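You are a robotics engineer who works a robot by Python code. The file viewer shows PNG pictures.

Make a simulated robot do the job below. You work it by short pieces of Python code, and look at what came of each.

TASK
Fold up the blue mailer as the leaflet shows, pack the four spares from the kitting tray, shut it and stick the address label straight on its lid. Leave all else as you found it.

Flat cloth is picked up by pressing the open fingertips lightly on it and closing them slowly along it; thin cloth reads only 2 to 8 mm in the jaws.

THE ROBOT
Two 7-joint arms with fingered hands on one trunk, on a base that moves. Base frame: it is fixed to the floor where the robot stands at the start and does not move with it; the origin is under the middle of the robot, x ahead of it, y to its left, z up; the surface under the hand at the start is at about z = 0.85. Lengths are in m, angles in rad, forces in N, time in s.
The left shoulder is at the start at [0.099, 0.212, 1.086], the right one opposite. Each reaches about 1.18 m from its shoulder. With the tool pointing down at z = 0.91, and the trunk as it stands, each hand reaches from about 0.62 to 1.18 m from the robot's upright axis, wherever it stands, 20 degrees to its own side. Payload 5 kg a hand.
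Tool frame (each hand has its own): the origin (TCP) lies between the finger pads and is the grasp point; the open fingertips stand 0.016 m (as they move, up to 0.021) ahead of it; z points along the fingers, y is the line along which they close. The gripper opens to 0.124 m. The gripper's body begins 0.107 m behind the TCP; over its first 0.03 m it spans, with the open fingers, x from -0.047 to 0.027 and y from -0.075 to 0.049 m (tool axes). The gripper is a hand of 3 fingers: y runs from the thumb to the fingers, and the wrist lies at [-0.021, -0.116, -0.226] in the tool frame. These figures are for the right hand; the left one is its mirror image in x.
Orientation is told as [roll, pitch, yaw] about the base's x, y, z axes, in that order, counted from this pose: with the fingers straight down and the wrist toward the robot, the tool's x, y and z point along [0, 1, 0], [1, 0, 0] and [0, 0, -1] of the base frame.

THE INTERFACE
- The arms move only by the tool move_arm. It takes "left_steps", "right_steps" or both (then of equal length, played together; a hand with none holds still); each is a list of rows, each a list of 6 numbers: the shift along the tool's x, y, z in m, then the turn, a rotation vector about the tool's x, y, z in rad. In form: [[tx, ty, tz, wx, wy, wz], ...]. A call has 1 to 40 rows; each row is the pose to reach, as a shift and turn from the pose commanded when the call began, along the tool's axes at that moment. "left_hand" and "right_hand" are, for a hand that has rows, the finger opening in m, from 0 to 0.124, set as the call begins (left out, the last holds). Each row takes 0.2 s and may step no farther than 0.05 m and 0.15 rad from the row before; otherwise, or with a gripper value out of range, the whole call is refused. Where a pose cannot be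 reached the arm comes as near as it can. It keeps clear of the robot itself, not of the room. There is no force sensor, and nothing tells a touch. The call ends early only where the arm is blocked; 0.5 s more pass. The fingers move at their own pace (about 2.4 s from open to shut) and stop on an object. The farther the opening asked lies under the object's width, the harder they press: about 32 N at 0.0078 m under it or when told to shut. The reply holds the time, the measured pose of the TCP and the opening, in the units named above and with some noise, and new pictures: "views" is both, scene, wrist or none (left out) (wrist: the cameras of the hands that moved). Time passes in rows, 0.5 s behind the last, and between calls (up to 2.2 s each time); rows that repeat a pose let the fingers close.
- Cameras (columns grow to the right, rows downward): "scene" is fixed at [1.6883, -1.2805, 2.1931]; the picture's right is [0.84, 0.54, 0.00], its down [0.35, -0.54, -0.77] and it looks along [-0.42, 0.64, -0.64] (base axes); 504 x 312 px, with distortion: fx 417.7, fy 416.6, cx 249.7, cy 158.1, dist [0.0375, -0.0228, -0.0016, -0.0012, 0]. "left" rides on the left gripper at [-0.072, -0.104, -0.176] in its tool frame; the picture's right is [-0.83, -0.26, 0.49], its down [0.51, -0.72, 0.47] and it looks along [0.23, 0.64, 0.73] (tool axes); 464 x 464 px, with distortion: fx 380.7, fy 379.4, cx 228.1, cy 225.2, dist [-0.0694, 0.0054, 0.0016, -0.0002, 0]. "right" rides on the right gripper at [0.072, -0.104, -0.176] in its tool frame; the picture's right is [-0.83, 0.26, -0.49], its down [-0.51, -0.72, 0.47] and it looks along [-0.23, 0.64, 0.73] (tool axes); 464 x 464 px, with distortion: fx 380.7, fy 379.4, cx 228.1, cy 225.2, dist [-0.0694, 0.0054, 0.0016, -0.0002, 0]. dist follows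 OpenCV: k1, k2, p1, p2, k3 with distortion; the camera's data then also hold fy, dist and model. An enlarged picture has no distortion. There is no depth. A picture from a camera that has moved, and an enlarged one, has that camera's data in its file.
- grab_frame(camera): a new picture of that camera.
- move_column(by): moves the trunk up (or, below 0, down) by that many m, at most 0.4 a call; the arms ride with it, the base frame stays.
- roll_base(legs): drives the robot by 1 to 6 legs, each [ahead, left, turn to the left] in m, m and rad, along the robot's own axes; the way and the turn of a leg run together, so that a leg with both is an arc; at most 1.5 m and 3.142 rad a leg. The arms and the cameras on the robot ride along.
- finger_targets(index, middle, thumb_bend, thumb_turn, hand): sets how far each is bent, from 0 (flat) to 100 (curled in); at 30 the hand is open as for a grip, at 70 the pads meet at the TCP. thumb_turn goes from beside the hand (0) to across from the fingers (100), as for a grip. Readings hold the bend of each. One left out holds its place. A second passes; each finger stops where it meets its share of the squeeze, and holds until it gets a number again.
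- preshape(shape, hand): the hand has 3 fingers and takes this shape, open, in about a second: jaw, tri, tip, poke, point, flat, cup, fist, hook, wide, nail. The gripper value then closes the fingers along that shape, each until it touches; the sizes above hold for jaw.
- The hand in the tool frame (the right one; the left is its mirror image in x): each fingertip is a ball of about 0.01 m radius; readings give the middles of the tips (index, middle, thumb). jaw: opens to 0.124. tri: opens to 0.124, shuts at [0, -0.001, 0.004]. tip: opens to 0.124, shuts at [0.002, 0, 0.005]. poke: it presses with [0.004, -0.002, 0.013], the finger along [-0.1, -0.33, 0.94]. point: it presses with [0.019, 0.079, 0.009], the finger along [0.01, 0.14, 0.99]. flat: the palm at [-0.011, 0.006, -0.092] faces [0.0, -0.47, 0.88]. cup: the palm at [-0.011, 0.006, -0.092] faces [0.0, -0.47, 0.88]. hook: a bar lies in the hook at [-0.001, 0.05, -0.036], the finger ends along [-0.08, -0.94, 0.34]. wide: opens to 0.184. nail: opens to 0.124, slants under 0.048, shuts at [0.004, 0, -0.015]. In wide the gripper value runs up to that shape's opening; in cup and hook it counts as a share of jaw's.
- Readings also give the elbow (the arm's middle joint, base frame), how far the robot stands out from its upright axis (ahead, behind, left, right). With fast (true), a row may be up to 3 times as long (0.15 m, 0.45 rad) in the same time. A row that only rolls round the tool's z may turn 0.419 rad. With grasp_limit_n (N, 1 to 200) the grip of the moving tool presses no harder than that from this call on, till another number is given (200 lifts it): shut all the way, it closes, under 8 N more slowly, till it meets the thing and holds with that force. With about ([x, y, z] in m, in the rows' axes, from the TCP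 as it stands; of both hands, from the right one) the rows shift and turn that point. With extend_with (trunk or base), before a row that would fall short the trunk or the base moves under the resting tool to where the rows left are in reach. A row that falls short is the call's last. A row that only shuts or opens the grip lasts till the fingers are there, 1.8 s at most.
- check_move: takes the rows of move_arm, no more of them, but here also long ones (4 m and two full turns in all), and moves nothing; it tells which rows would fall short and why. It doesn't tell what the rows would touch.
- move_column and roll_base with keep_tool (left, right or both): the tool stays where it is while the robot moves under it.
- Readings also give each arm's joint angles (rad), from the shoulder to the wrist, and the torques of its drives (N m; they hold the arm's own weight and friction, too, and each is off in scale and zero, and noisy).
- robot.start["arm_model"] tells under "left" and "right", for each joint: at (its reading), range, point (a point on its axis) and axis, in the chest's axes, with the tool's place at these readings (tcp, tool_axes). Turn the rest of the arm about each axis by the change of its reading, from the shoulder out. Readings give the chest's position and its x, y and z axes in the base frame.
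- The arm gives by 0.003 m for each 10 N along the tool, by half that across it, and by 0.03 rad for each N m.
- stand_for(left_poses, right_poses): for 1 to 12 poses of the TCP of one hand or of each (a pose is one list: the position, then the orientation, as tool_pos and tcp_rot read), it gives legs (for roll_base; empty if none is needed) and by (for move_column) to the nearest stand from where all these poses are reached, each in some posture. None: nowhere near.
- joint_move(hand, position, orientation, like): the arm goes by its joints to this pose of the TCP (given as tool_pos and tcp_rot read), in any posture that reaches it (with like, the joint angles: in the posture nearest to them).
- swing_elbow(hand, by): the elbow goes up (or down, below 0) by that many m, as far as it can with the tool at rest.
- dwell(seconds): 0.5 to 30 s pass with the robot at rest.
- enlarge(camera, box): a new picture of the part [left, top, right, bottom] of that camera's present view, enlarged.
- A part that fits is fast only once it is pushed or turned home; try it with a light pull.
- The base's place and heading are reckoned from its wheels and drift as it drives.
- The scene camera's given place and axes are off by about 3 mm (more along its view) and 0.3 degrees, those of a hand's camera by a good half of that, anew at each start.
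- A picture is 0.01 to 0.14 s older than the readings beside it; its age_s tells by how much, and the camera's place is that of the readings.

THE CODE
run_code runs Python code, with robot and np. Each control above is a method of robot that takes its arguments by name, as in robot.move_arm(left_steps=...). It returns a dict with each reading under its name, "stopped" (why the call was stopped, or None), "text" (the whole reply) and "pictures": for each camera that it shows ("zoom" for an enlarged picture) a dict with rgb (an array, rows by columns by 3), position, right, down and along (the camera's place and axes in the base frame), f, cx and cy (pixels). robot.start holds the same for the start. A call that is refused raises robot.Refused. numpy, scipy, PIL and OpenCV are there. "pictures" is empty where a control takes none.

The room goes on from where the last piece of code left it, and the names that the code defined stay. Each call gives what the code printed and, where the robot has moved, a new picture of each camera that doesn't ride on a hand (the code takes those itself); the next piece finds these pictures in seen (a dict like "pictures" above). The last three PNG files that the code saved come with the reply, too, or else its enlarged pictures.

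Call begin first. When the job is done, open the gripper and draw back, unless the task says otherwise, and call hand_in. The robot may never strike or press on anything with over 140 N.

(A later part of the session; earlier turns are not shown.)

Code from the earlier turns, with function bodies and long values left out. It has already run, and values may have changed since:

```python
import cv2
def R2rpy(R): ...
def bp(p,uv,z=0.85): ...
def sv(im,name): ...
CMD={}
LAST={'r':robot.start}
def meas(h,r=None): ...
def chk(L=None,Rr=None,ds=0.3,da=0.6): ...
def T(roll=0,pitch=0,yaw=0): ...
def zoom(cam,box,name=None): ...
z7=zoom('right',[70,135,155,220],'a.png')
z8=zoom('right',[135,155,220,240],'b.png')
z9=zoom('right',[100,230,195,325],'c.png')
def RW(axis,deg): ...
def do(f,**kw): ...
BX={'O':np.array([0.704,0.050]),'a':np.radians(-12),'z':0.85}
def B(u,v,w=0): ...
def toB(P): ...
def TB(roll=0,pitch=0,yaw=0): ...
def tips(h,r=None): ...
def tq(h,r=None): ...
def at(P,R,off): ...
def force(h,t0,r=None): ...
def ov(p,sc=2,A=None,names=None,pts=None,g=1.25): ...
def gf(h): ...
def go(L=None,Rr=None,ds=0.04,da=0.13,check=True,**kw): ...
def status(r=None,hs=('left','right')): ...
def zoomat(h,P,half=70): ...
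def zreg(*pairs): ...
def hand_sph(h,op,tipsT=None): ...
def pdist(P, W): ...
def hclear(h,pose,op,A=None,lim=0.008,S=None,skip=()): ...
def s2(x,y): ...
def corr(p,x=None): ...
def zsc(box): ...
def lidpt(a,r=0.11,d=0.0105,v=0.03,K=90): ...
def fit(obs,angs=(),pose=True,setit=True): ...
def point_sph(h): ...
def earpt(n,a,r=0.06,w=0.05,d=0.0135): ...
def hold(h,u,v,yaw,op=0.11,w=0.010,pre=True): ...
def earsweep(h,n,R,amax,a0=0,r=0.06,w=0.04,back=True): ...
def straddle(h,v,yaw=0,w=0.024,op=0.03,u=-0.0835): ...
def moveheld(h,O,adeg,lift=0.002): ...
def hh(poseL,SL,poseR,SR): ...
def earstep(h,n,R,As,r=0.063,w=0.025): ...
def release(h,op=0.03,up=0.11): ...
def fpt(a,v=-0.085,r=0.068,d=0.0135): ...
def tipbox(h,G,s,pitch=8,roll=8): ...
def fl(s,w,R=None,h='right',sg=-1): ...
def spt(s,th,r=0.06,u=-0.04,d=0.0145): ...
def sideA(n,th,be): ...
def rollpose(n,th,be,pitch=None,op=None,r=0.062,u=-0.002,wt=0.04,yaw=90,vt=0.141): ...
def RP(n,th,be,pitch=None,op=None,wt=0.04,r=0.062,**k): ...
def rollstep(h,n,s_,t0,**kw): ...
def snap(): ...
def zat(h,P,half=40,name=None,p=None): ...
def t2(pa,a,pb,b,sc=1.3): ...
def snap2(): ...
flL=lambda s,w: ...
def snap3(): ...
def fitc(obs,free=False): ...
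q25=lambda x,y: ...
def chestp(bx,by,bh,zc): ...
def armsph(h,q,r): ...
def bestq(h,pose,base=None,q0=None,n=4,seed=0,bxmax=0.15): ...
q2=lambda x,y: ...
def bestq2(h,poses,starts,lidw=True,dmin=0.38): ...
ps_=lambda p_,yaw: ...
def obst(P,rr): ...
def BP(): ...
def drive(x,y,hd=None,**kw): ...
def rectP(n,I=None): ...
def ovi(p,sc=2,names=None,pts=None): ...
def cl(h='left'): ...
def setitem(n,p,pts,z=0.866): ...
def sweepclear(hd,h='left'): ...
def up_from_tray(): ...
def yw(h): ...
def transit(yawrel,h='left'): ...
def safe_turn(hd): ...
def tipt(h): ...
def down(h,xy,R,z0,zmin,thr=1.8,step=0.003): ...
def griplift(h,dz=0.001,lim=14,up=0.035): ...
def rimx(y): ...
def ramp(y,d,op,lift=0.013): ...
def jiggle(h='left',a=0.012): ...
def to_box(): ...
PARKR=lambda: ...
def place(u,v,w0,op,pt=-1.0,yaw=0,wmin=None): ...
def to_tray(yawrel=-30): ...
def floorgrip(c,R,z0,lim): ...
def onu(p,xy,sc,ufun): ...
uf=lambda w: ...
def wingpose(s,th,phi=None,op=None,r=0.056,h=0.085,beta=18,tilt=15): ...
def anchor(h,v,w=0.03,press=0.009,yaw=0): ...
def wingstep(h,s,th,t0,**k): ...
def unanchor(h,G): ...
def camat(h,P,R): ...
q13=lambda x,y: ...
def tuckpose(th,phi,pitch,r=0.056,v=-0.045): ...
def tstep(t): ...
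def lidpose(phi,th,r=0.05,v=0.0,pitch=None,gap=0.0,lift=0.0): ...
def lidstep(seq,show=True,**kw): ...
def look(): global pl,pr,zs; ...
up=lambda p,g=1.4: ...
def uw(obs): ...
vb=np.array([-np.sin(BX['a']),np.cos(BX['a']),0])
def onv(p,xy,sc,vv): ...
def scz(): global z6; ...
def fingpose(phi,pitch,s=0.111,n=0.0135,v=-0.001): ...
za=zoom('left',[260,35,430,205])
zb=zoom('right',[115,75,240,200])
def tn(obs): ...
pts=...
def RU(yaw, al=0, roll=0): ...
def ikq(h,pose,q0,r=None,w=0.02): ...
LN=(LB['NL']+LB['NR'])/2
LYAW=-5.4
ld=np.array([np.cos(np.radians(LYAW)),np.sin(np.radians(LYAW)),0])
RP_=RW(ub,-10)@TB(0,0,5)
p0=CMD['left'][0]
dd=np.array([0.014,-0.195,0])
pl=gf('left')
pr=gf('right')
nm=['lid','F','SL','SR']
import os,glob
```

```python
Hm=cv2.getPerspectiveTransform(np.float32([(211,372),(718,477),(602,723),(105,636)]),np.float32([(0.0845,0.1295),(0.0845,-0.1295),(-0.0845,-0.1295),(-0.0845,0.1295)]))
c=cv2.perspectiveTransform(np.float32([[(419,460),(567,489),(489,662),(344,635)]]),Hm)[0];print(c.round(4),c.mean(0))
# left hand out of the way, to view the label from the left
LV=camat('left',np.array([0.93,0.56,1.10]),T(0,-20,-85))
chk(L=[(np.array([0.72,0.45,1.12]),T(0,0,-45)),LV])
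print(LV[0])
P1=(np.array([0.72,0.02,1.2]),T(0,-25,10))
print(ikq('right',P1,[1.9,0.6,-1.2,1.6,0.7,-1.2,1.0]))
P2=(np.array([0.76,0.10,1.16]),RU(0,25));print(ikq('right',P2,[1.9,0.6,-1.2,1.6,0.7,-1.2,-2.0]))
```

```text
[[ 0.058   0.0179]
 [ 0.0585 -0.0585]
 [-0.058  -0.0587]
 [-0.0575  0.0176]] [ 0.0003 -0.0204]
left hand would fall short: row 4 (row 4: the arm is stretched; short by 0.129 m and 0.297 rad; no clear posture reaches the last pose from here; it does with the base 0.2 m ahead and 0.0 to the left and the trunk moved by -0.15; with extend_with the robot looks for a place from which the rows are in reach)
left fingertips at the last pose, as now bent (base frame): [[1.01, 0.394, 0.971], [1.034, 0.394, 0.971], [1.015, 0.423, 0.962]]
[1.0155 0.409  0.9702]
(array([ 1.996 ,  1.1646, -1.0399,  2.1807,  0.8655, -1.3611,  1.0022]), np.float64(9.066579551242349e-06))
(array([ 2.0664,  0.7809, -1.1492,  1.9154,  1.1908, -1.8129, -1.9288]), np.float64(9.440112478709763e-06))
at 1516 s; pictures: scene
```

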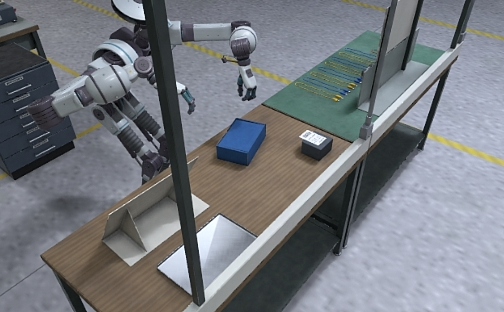

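```python
for cam,Rv in [((0.84,0.58,1.10),T(0,-12,-60)),((0.80,0.57,1.10),T(0,-12,-52)),((0.75,0.56,1.11),T(0,-12,-45))]:
    LV=camat('left',np.array(cam),Rv);print(LV[0],ikq('left',LV,LAST['r']['left_joint angles']))
LV=camat('left',np.array((0.78,0.57,1.11)),T(0,-12,-50))
go(L=[(np.array([0.75,0.45,1.08]),T(0,0,-35)),LV],Rr=[(np.array([0.70,-0.02,1.2]),T(0,-20,10)),P1],ds=0.03,rh=0.03)
print(R2rpy(P2[1]))
r=do('joint_move',hand='right',position=[float(x) for x in P2[0]+[0,0,0.03]],orientation=[float(x) for x in R2rpy(P2[1])],like=[2.0664,0.7809,-1.1492,1.9154,1.1908,-1.8129,-1.9288])
CMD['right']=(P2[0]+[0,0,0.03],P2[1]);status()
pl=gf('left');pr=gf('right');sv(up(pl,1.2),'a.png');sv(up(pr,1.2),'b.png')
```

```text
[0.9715 0.4962 0.9495] (array([ 2.0078,  0.1272, -0.9411,  0.1584,  1.7735, -1.2088, -1.3857]), np.float64(0.020294216424709743))
[0.9419 0.5053 0.9495] (array([ 2.0035,  0.1512, -0.9318,  0.1765,  1.7443, -1.2338, -1.2711]), np.float64(0.0022700213105593114))
[0.8987 0.5131 0.9595] (array([ 1.8371,  0.4356, -0.9604,  0.8324,  1.6443, -1.1203, -0.8143]), np.float64(6.360947905912552e-05))
left pos [0.926  0.5103 0.9603] rpy [-0.004 -0.214 -0.871] open 0.0107 err [ 1.9345 -0.0216  0.8312] ang 0.006 q [1.936, 0.295, -0.998, 0.496, 1.768, -1.192, -1.072] elb [0.4032, 0.5773, 1.1336]
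right pos [0.7213 0.0204 1.199 ] rpy [-0.002 -0.437  0.177] open 0.0293 err [ 1.3  0.4 -1. ] ang 0.003 q [1.885, 1.133, -0.908, 2.178, 0.846, -1.401, 0.96] elb [0.3761, -0.4043, 1.1646]
  clearance (table,stand) [('left', 0.205, 0.854), ('right', 0.271, 0.289)]
[0.     1.1345 3.1416]
left pos [0.9268 0.5094 0.959 ] rpy [ 0.001 -0.21  -0.874] open 0.0107 err [ 2.7345 -0.9216 -0.4688] ang 0.002 q [1.943, 0.295, -1.028, 0.492, 1.789, -1.185, -1.073] elb [0.4033, 0.5777, 1.1352]
right pos [0.7601 0.0997 1.191 ] rpy [0.001 1.139 3.141] open 0.0294 err [ 0.1 -0.3  1. ] ang 0.005 q [2.262, 0.806, -1.34, 1.894, 1.306, -1.721, -1.902] elb [0.4762, -0.2816, 1.2568]
  clearance (table,stand) [('left', 0.204, 0.853), ('right', 0.341, 0.261)]
at 1526 s; pictures: scene, a.png, b.png
```

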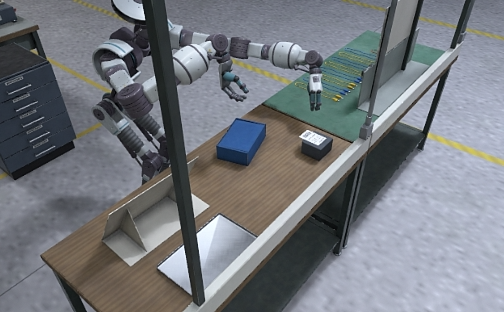

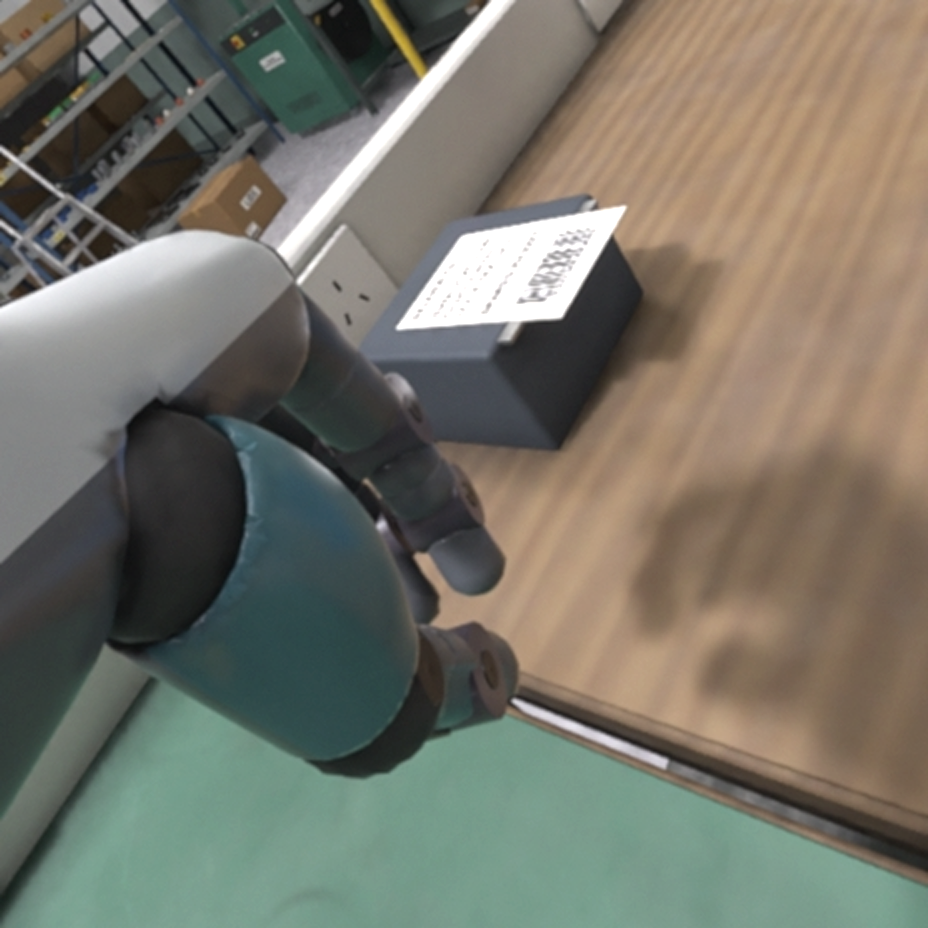

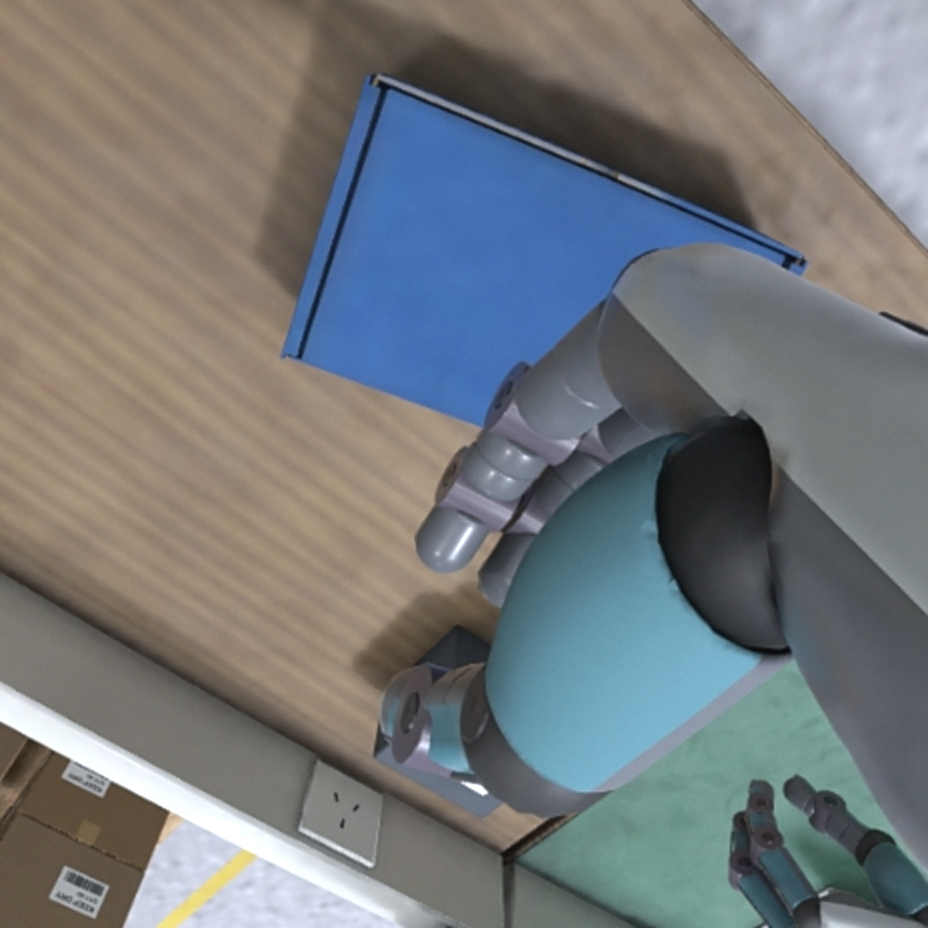

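```python
fitc([(pr,q2(371,76),(-1,-1,1)),(pr,q2(282,354),(1,-1,1)),(pr,q2(807,264),(-1,1,1))])
for n,xy in {'NL':(562,319),'NR':(627,206),'FR':(461,236),'FL':(396,329)}.items():
    print(n,tn([(za,pts[n][0]),(zb,pts[n][1]),(pl,xy)]))
RG=RU(LYAW,4)
for P in [(LN-ld*0.06+[0,0,0.08],RG),(LN-ld*0.06+[0,0,0.02],RG),(LN-ld*0.05,RG)]:print(hclear('right',P,0.026,None,0.03))
go(Rr=[(np.array([0.86,0.29,1.10]),RU(LYAW,12)),(LN-ld*0.06+[0,0,0.06],RG)],rh=0.026,ds=0.03)
pl=gf('left');pr=gf('right');sv(up(pl,1.2),'a.png');sv(up(pr,1.2),'b.png')
```

```text
O [0.7326 0.126 ] a 12.16 [0.1285 0.0825] res [1.1 0.9 1.5]
NL (array([0.9767, 0.3489, 0.9238]), [0.4, 0.3, 0.2])
NR (array([0.9697, 0.2726, 0.9247]), [0.1, 0.5, 0.5])
FR (array([1.0845, 0.2627, 0.9245]), [0.3, 1.1, 1.1])
FL (array([1.0918, 0.3387, 0.9239]), [0.3, 0.7, 0.8])

palm/SL:29
idx1/table:13 idx2/table:13 mid1/table:13 mid2/table:13 palm/table:30 palm/SL:30
right pos [0.9142 0.3177 0.984 ] rpy [-0.026  1.503  3.014] open 0.0265 err [0.1907 1.2258 0.4615] ang 0.008 q [2.03, 0.311, -1.625, 1.379, 0.656, -1.372, -1.623] elb [0.543, -0.0535, 1.1593]
  clearance (table,stand) [('right', 0.165, 0.262)]
at 1529 s; pictures: scene, a.png, b.png
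```

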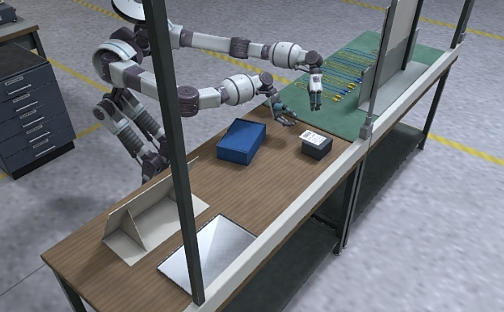

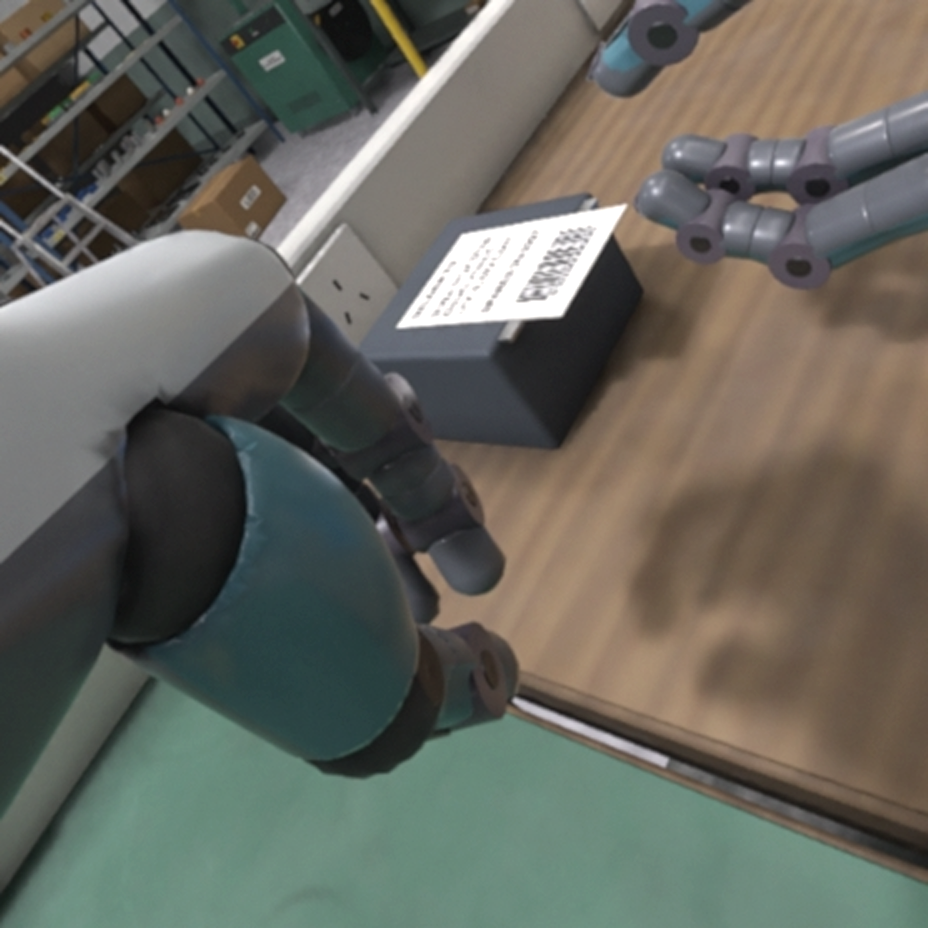

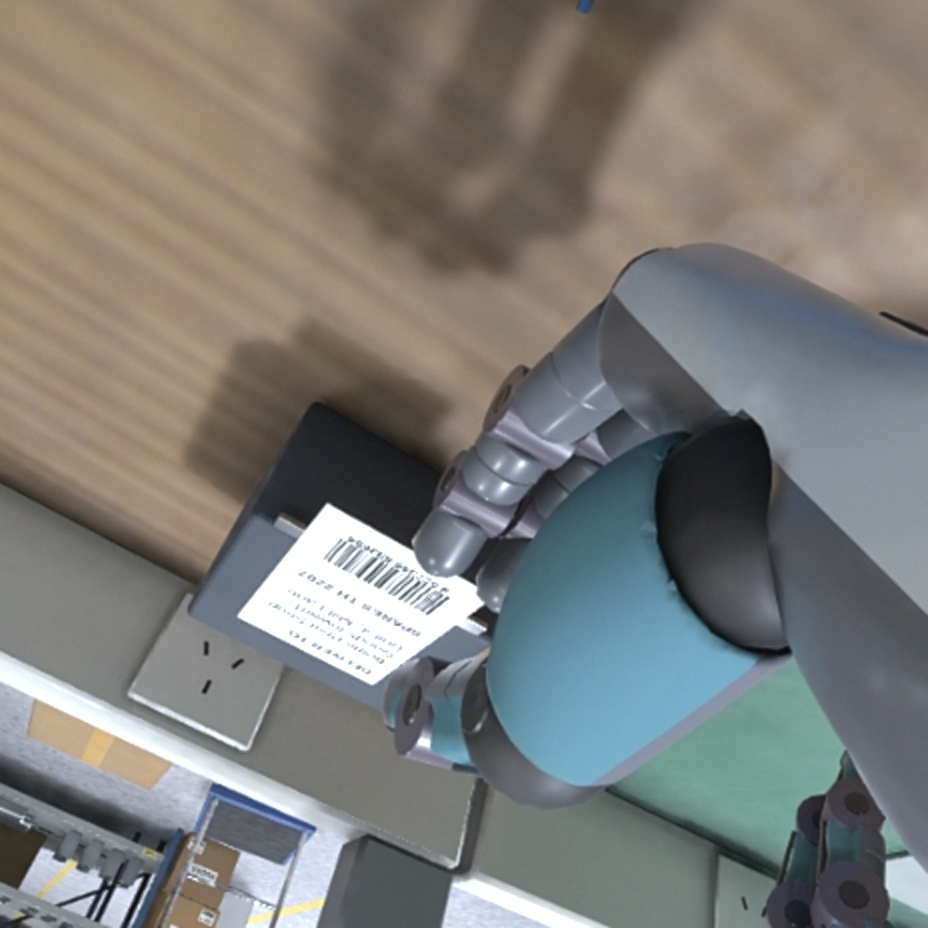

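```python
for n,xy,xl in [('NR',(327,504),(627,206)),('FR',(238,615),(461,235)),('FL',(372,685),(396,328))]:
    print(n,tn([(pr,xy),(pl,xl)]),tn([(pr,xy),(zb,pts[n][1])]),bp(pr,q2(*xy),0.924).round(4))
LN=np.array([0.9735,0.311,0.924])
go(Rr=[(LN-ld*0.045+[0,0,0.01],RG),(LN-ld*0.025,RG)],ds=0.012)
print(tips('right').round(4))
pl=gf('left');pr=gf('right');za2=zoom('left',[220,40,420,240]);sv(up(za2,1.2),'a.png');sv(up(pr,1.2),'b.png')
z6=zoom('scene',[272,112,342,166]);sv(up(z6,1.2),'c.png')
```

```text
NR (array([0.9699, 0.2754, 0.9287]), [2.8, 2.8]) (array([1.0091, 0.2783, 0.9004]), [2.5, 2.5]) [0.981  0.2756 0.924 ]
FR (array([1.0833, 0.2654, 0.9287]), [1.8, 1.8]) (array([1.0885, 0.2643, 0.9246]), [3.2, 3.2]) [1.0966 0.2654 0.924 ]
FL (array([1.0906, 0.3405, 0.9286]), [2.7, 2.7]) (array([0.9946, 0.3162, 0.9764]), [2.9, 2.9]) [1.1063 0.3434 0.924 ]
right pos [0.9497 0.3131 0.9256] rpy [-0.031  1.501  3.012] open 0.0265 err [ 1.089  -0.2527  1.6   ] ang 0.005 q [1.979, 0.276, -1.662, 1.241, 0.627, -1.255, -1.634] elb [0.5405, -0.0345, 1.127]
  clearance (table,stand) [('right', 0.105, 0.267)]
[[0.9523 0.3045 0.9022]
 [0.9541 0.3277 0.9021]
 [0.9545 0.313  0.9477]]
at 1531 s; pictures: scene, a.png, b.png, c.png
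```

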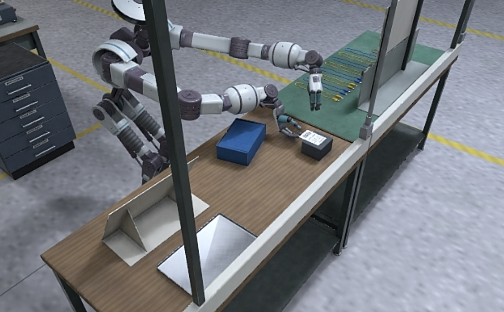

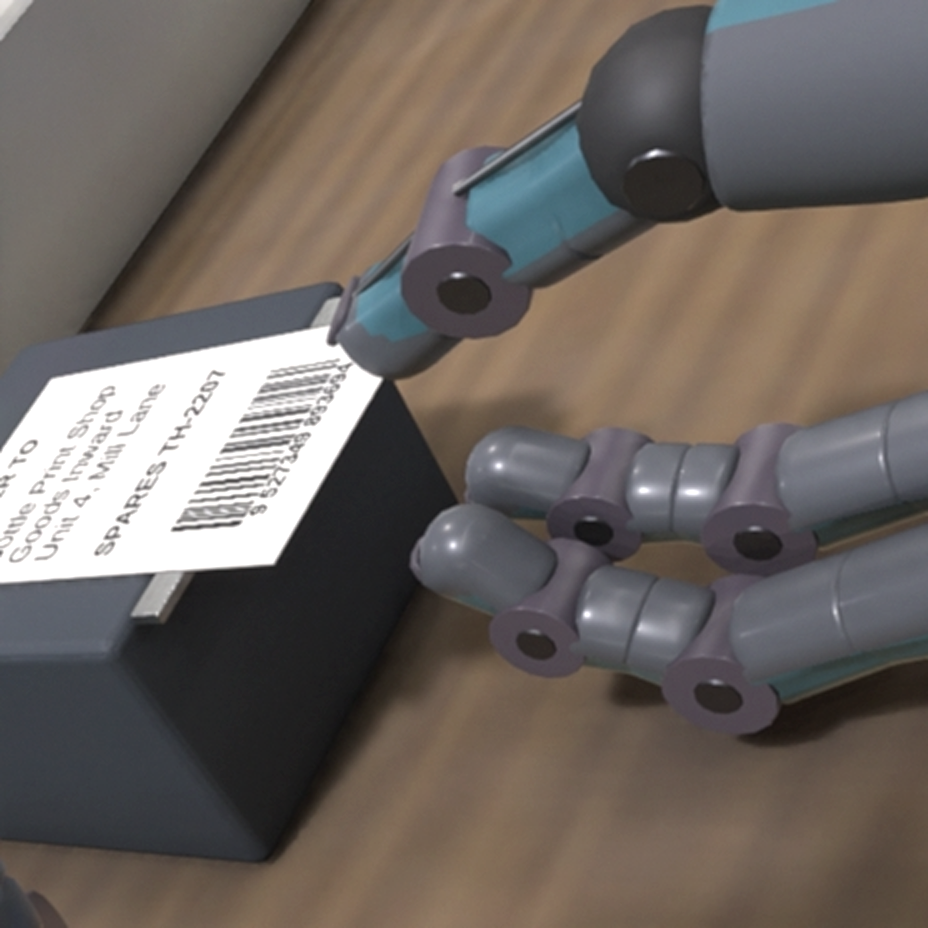

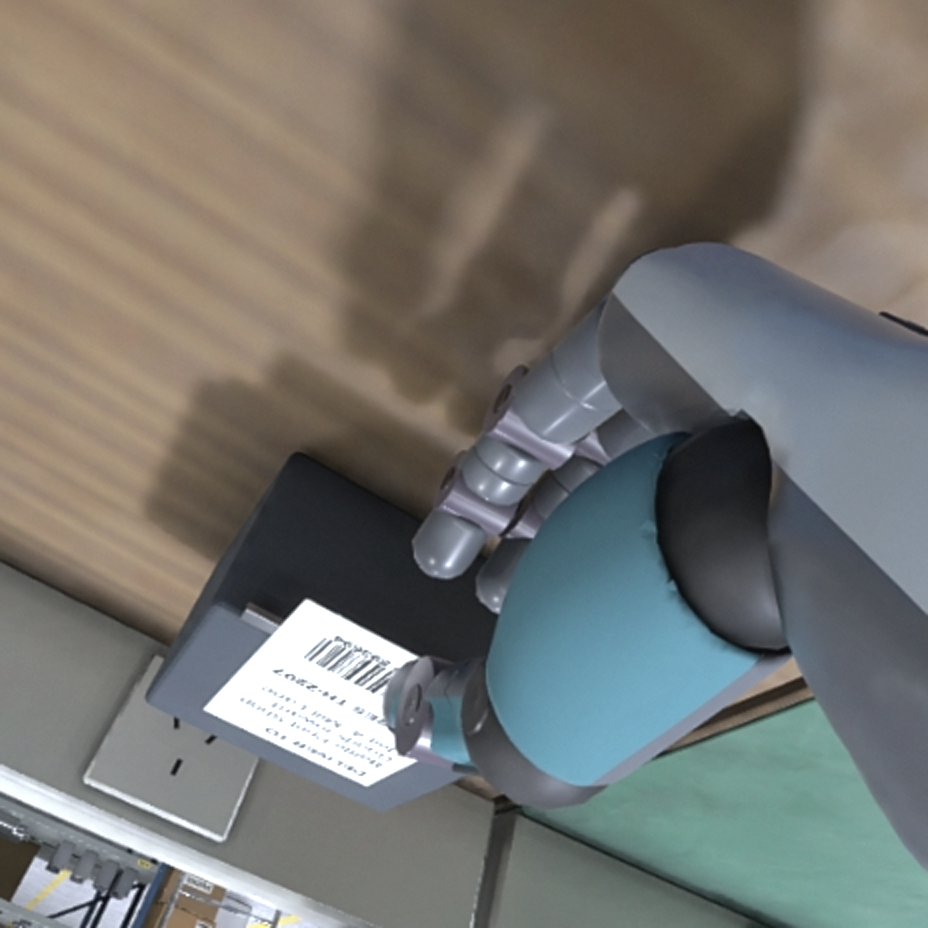

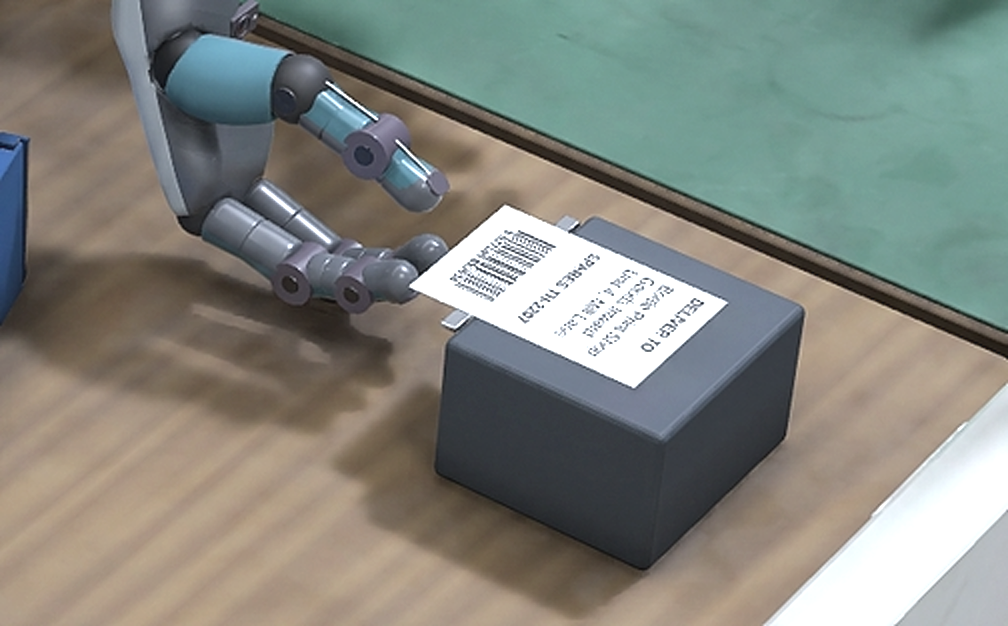

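```python
print('idx L+R',tn([(za2,(497,465)),(pr,(441,546))]),'L+S',tn([(za2,(497,465)),(z6,(398,277))]),'R+S',tn([(pr,(441,546)),(z6,(398,277))]))
print('mid L+S',tn([(za2,(458,545)),(z6,(428,253))]))
print('th L+S',tn([(za2,(385,335)),(z6,(420,192))]))
print('NL L+S',tn([(za2,(275,565)),(z6,(505,206))]))
print('NR R+S',tn([(pr,(306,600)),(z6,(410,287))]),'L+R',tn([(pr,(306,600)),(pl,(627,206))]),'L+S',tn([(pl,(627,206)),(z6,(410,287))]))
print('FR L+R',tn([(za2,(51,379)),(pr,(205,709))]),'L+S',tn([(za2,(51,379)),(z6,(635,386))]))
print('barL L+S',tn([(za2,(160,616)),(z6,(567,215))]))
print(tips('right'))
```

```text
idx L+R (array([0.9509, 0.3045, 0.9057]), [0.9, 0.9]) L+S (array([0.954 , 0.3033, 0.9032]), [2.4, 2.4]) R+S (array([0.9558, 0.3054, 0.9029]), [0.2, 0.2])
mid L+S (array([0.9562, 0.3265, 0.9028]), [3.1, 3.1])
th L+S (array([0.9572, 0.3119, 0.9457]), [2.2, 2.2])
NL L+S (array([0.9806, 0.3494, 0.9239]), [3.5, 3.5])
NR R+S (array([0.9767, 0.2753, 0.926 ]), [1.5, 1.5]) L+R (array([0.9683, 0.2761, 0.9297]), [2.1, 2.1]) L+S (array([0.9735, 0.2726, 0.9248]), [3.2, 3.2])
FR L+R (array([1.0806, 0.2668, 0.9294]), [1.7, 1.7]) L+S (array([1.088 , 0.2622, 0.9248]), [2.3, 2.3])
barL L+S (array([1.0064, 0.359 , 0.9229]), [3.8, 3.8])
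[[0.9523 0.3045 0.9022]
 [0.9541 0.3277 0.9021]
 [0.9545 0.313  0.9477]]
at 1531 s; pictures: none, as the robot has not moved
```

```python
PG=LN+ld*0.0078+[0,0,0.0003]
go(Rr=[(PG,RG)],ds=0.006,quiet=True);print(tips('right').round(4))
za2=zoom('left',[220,40,420,240]);sv(up(za2,1.2),'a.png')
go(Rr=[(PG,RG)],rh=0.0,grasp_limit_n=7);do('dwell',seconds=1.0)
print(LAST['r']['right_opening'],LAST['r']['right_bend'],tips('right').round(4))
za3=zoom('left',[220,40,420,240]);sv(up(za3,1.2),'b.png')
z6=zoom('scene',[272,112,342,166]);sv(up(z6,1.2),'c.png')
```

```text
[[0.9835 0.3005 0.9009]
 [0.9853 0.3236 0.9008]
 [0.9857 0.3089 0.9464]]
right pos [0.9811 0.3089 0.9247] rpy [-0.042  1.5    3.004] open 0.0005 err [-0.1654 -1.366   0.4   ] ang 0.003 q [1.974, 0.246, -1.649, 1.124, 0.642, -1.19, -1.696] elb [0.5424, -0.0221, 1.1268]
  clearance (table,stand) [('right', 0.105, 0.278)]
0.0005 [70.0, 70.0, 70.0, 100.0] [[0.9851 0.2994 0.9181]
 [0.9852 0.324  0.9163]
 [0.9857 0.3085 0.9349]]
at 1535 s; pictures: scene, a.png, b.png, c.png
```

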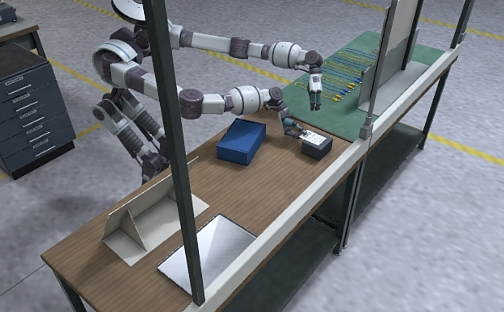

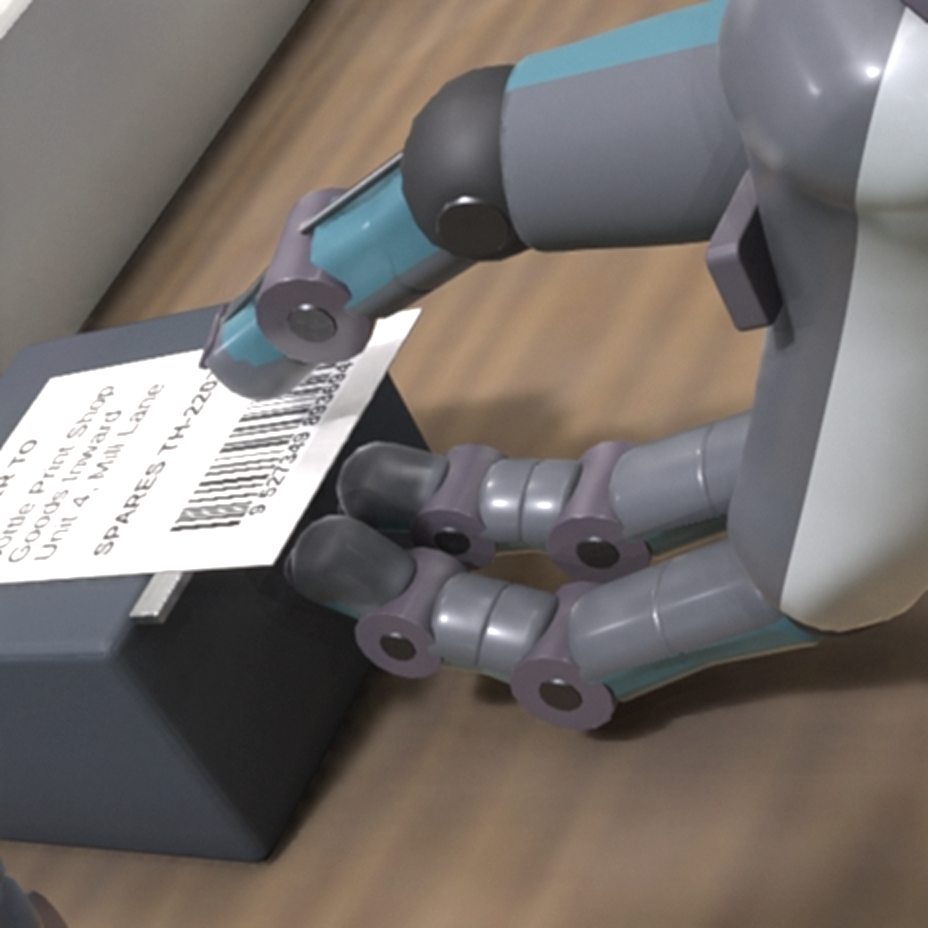

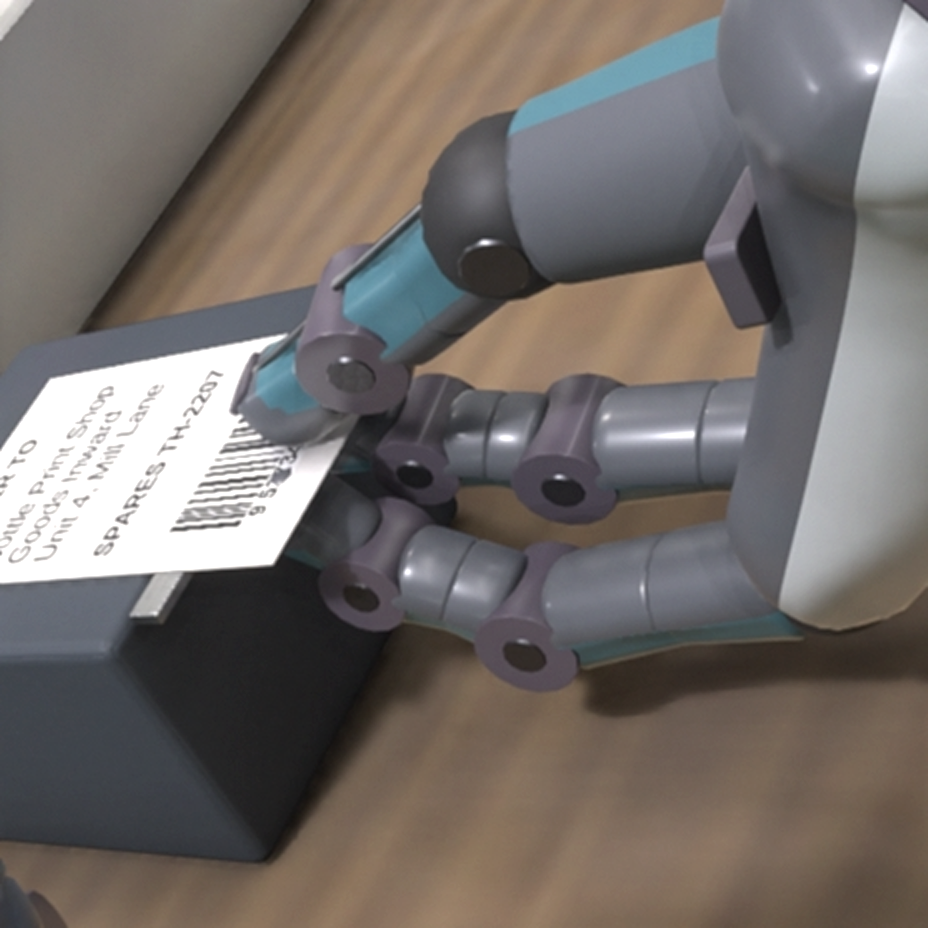

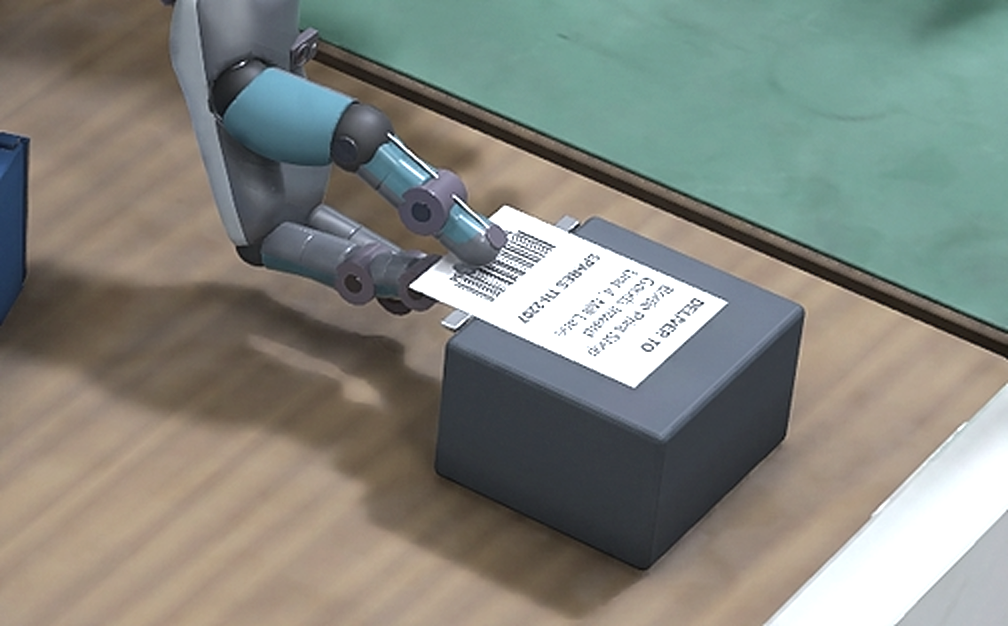

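```python
t1=tq('right')
go(Rr=[(PG,RG)],rh=0.0,grasp_limit_n=15,quiet=True)
for d in [(-0.002,0.003),(-0.006,0.007),(-0.010,0.012)]:
    go(Rr=[(PG+ld*d[0]+[0,0,d[1]],RG)],ds=0.002,quiet=True)
    print(d,(-force('right',t1)).round(1),((meas('right')[0]-CMD['right'][0])*1000).round(1),LAST['r']['right_opening'])
za3=zoom('left',[180,30,400,250]);sv(up(za3,1.2),'b.png')
z6=zoom('scene',[272,112,342,166]);sv(up(z6,1.2),'c.png')
```

```text
(-0.002, 0.003) [ 0.7 -2.2  0.9] [ 0.2 -0.3  0.8] 0.0005
(-0.006, 0.007) [-2.8 -3.2  2.1] [ 0.8 -2.2 -0.1] 0.0005
(-0.01, 0.012) [ 1.8 -1.6  0.7] [ 0.4 -0.  -0.3] 0.0005
at 1538 s; pictures: scene, b.png, c.png
```

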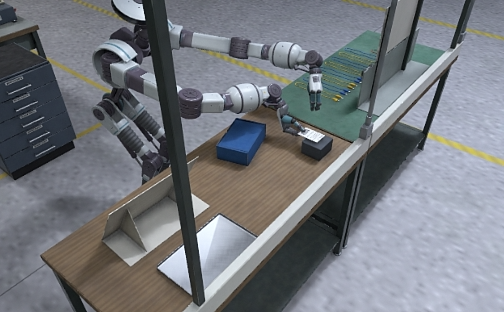

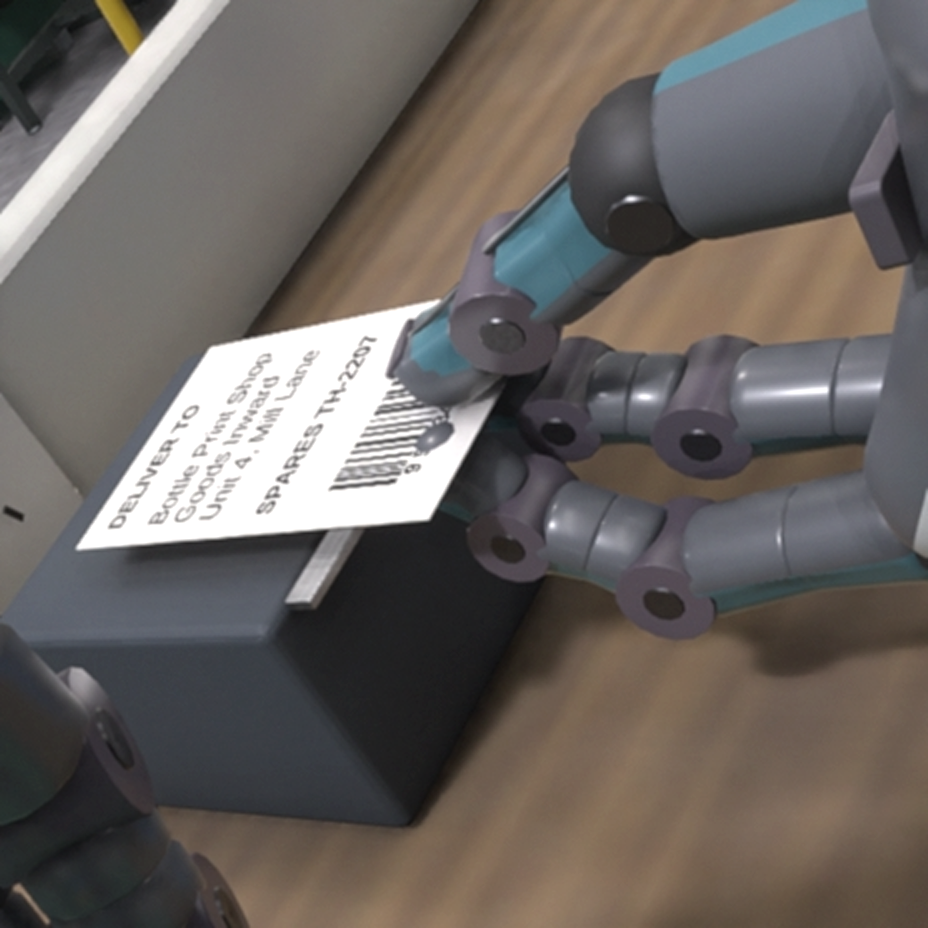

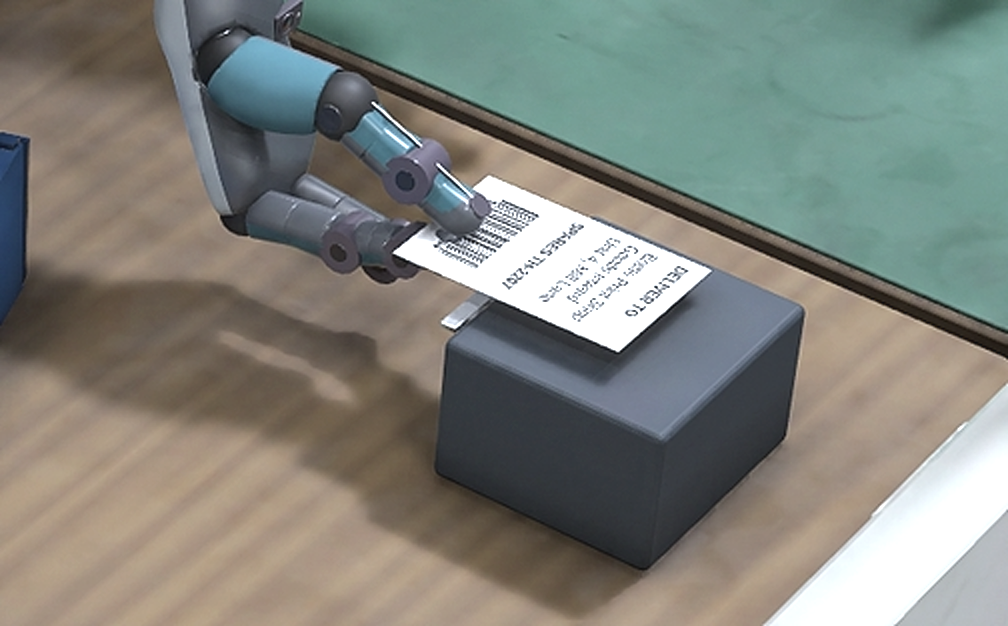

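```python
lv=np.array([-ld[1],ld[0],0]);c0=np.array([0.9742,0.3114,0.925])
LC=np.array([c0+lv*0.0382,c0-lv*0.0382,c0-lv*0.0382+ld*0.116,c0+lv*0.0382+ld*0.116])  # NL NR FR FL
LT=(LC-np.array([0.9811,0.3089,0.9247]))@RG;print(LT.round(4))
ub=np.array([np.cos(BX['a']),np.sin(BX['a']),0]);vb=np.array([-np.sin(BX['a']),np.cos(BX['a']),0]);abx=np.degrees(BX['a'])
def labpose(al,hgt,uf=0.058,vc=-0.0204):
    # label tipped by al (deg), its far edge's middle at (uf,vc,hgt)
    e1=(LT[2]+LT[3]-LT[0]-LT[1]);e1/=np.linalg.norm(e1);e2=LT[0]+LT[3]-LT[1]-LT[2];e2-=e1*(e2@e1);e2/=np.linalg.norm(e2)
    Ml=np.c_[e1,e2,np.cross(e1,e2)];Mw=RW([0,0,1],np.degrees(BX['a']))@RW([0,1,0],al)
    R=Mw@Ml.T;return at(B(uf,vc,hgt),R,(LT[2]+LT[3])/2)
for al in(18,20,22,24):print(al,toB(labpose(al,0.0815)[0]).round(3),hclear('right',labpose(al,0.0815),0.0,{'lid':92},0.008))
go(Rr=[(PG-ld*0.02+[0,0,0.05],RG),(PG-ld*0.10+[0,0,0.12],RU(LYAW,10))],ds=0.015,quiet=True)
go(Rr=[labpose(20,0.15)],ds=0.02,da=0.06)
pr=gf('right');sv(ov(pr,names=nm,pts=meas('right')[0]+LT@meas('right')[1].T),'b.png')
```

```text
[[-0.04    0.0002 -0.0071]
 [ 0.0364  0.0002 -0.0071]
 [ 0.0364 -0.0079  0.1086]
 [-0.04   -0.0079  0.1086]]
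18 [-0.046 -0.022  0.115] mid2/F:-5 idx2/F:-5 idx2/lid:-2 mid2/lid:-2 idx2/tuck:-1 mid2/tuck:-1 idx1/F:2 mid1/F:2
20 [-0.044 -0.022  0.118] mid2/F:0 idx2/F:0 idx2/lid:2 mid2/lid:2 idx2/tuck:4 mid2/tuck:4 mid1/F:5 idx1/F:5
22 [-0.043 -0.022  0.122] idx2/F:5 mid2/F:5 idx2/lid:7 mid2/lid:7
24 [-0.042 -0.022  0.126] 
right pos [0.6925 0.0931 1.0392] rpy [ 0.009  1.151 -2.92 ] open 0.0005 err [-1.3721 -1.8372  2.2375] ang 0.004 q [2.121, 0.984, -1.482, 2.19, 1.162, -1.471, -1.927] elb [0.4337, -0.3479, 1.1961]
  clearance (table,stand) [('right', 0.272, 0.257)]
at 1545 s; pictures: scene, b.png
```

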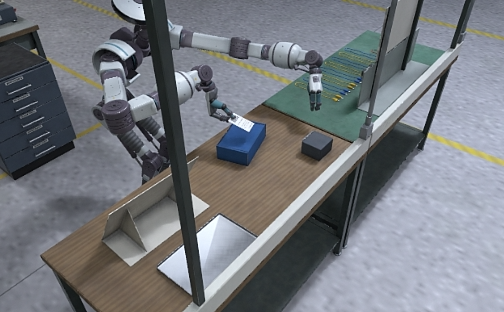

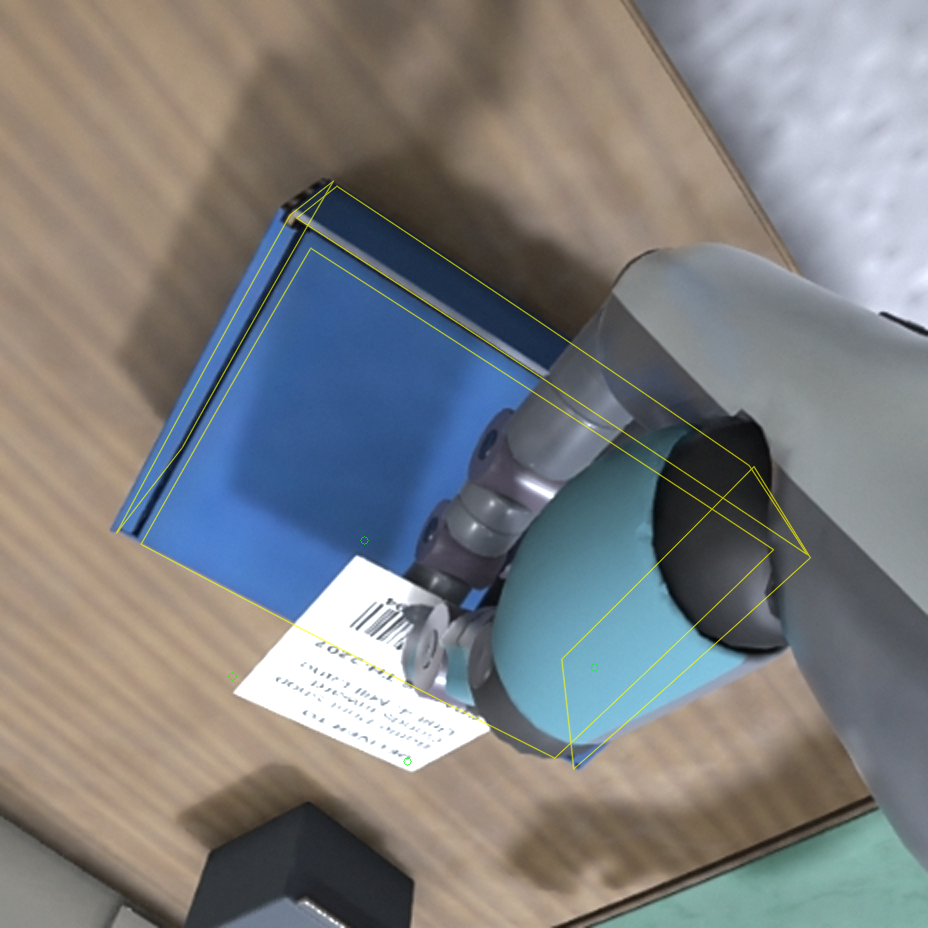

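```python
RPN=RW(vb,-8)@TB(0,0,-75)
go(L=[(np.array([0.86,0.42,1.06]),T(0,-5,-52)),(B(0.075,0.06,0.20),RPN)],Rr=[labpose(22,0.13),labpose(23,0.105)],ds=0.025,da=0.06)
do('dwell',seconds=0.5)
def labpts(): p,R=meas('right');return p+LT@R.T
pl=gf('left');pr=gf('right')
sv(ov(pl,names=nm,pts=labpts()),'a.png');sv(ov(pr,names=nm,pts=labpts()),'b.png')
z6=zoom('scene',[208,108,278,168]);sv(up(z6,1.2),'c.png')
```

```text
left pos [0.7933 0.2003 1.0506] rpy [ 0.133 -0.036 -1.099] open 0.0107 err [-0.0074 -0.1818  0.6   ] ang 0.002 q [1.998, 0.311, -1.22, 1.354, 1.497, -1.171, -0.363] elb [0.3992, 0.5827, 1.1574]
right pos [0.6959 0.0952 0.9987] rpy [ 0.005  1.105 -2.923] open 0.0005 err [-0.0004 -0.1741  1.4273] ang 0.006 q [2.068, 0.97, -1.501, 2.162, 1.147, -1.449, -1.932] elb [0.44, -0.3462, 1.1843]
  clearance (table,stand) [('left', 0.285, 0.523), ('right', 0.237, 0.243)]
at 1550 s; pictures: scene, a.png, b.png, c.png
```

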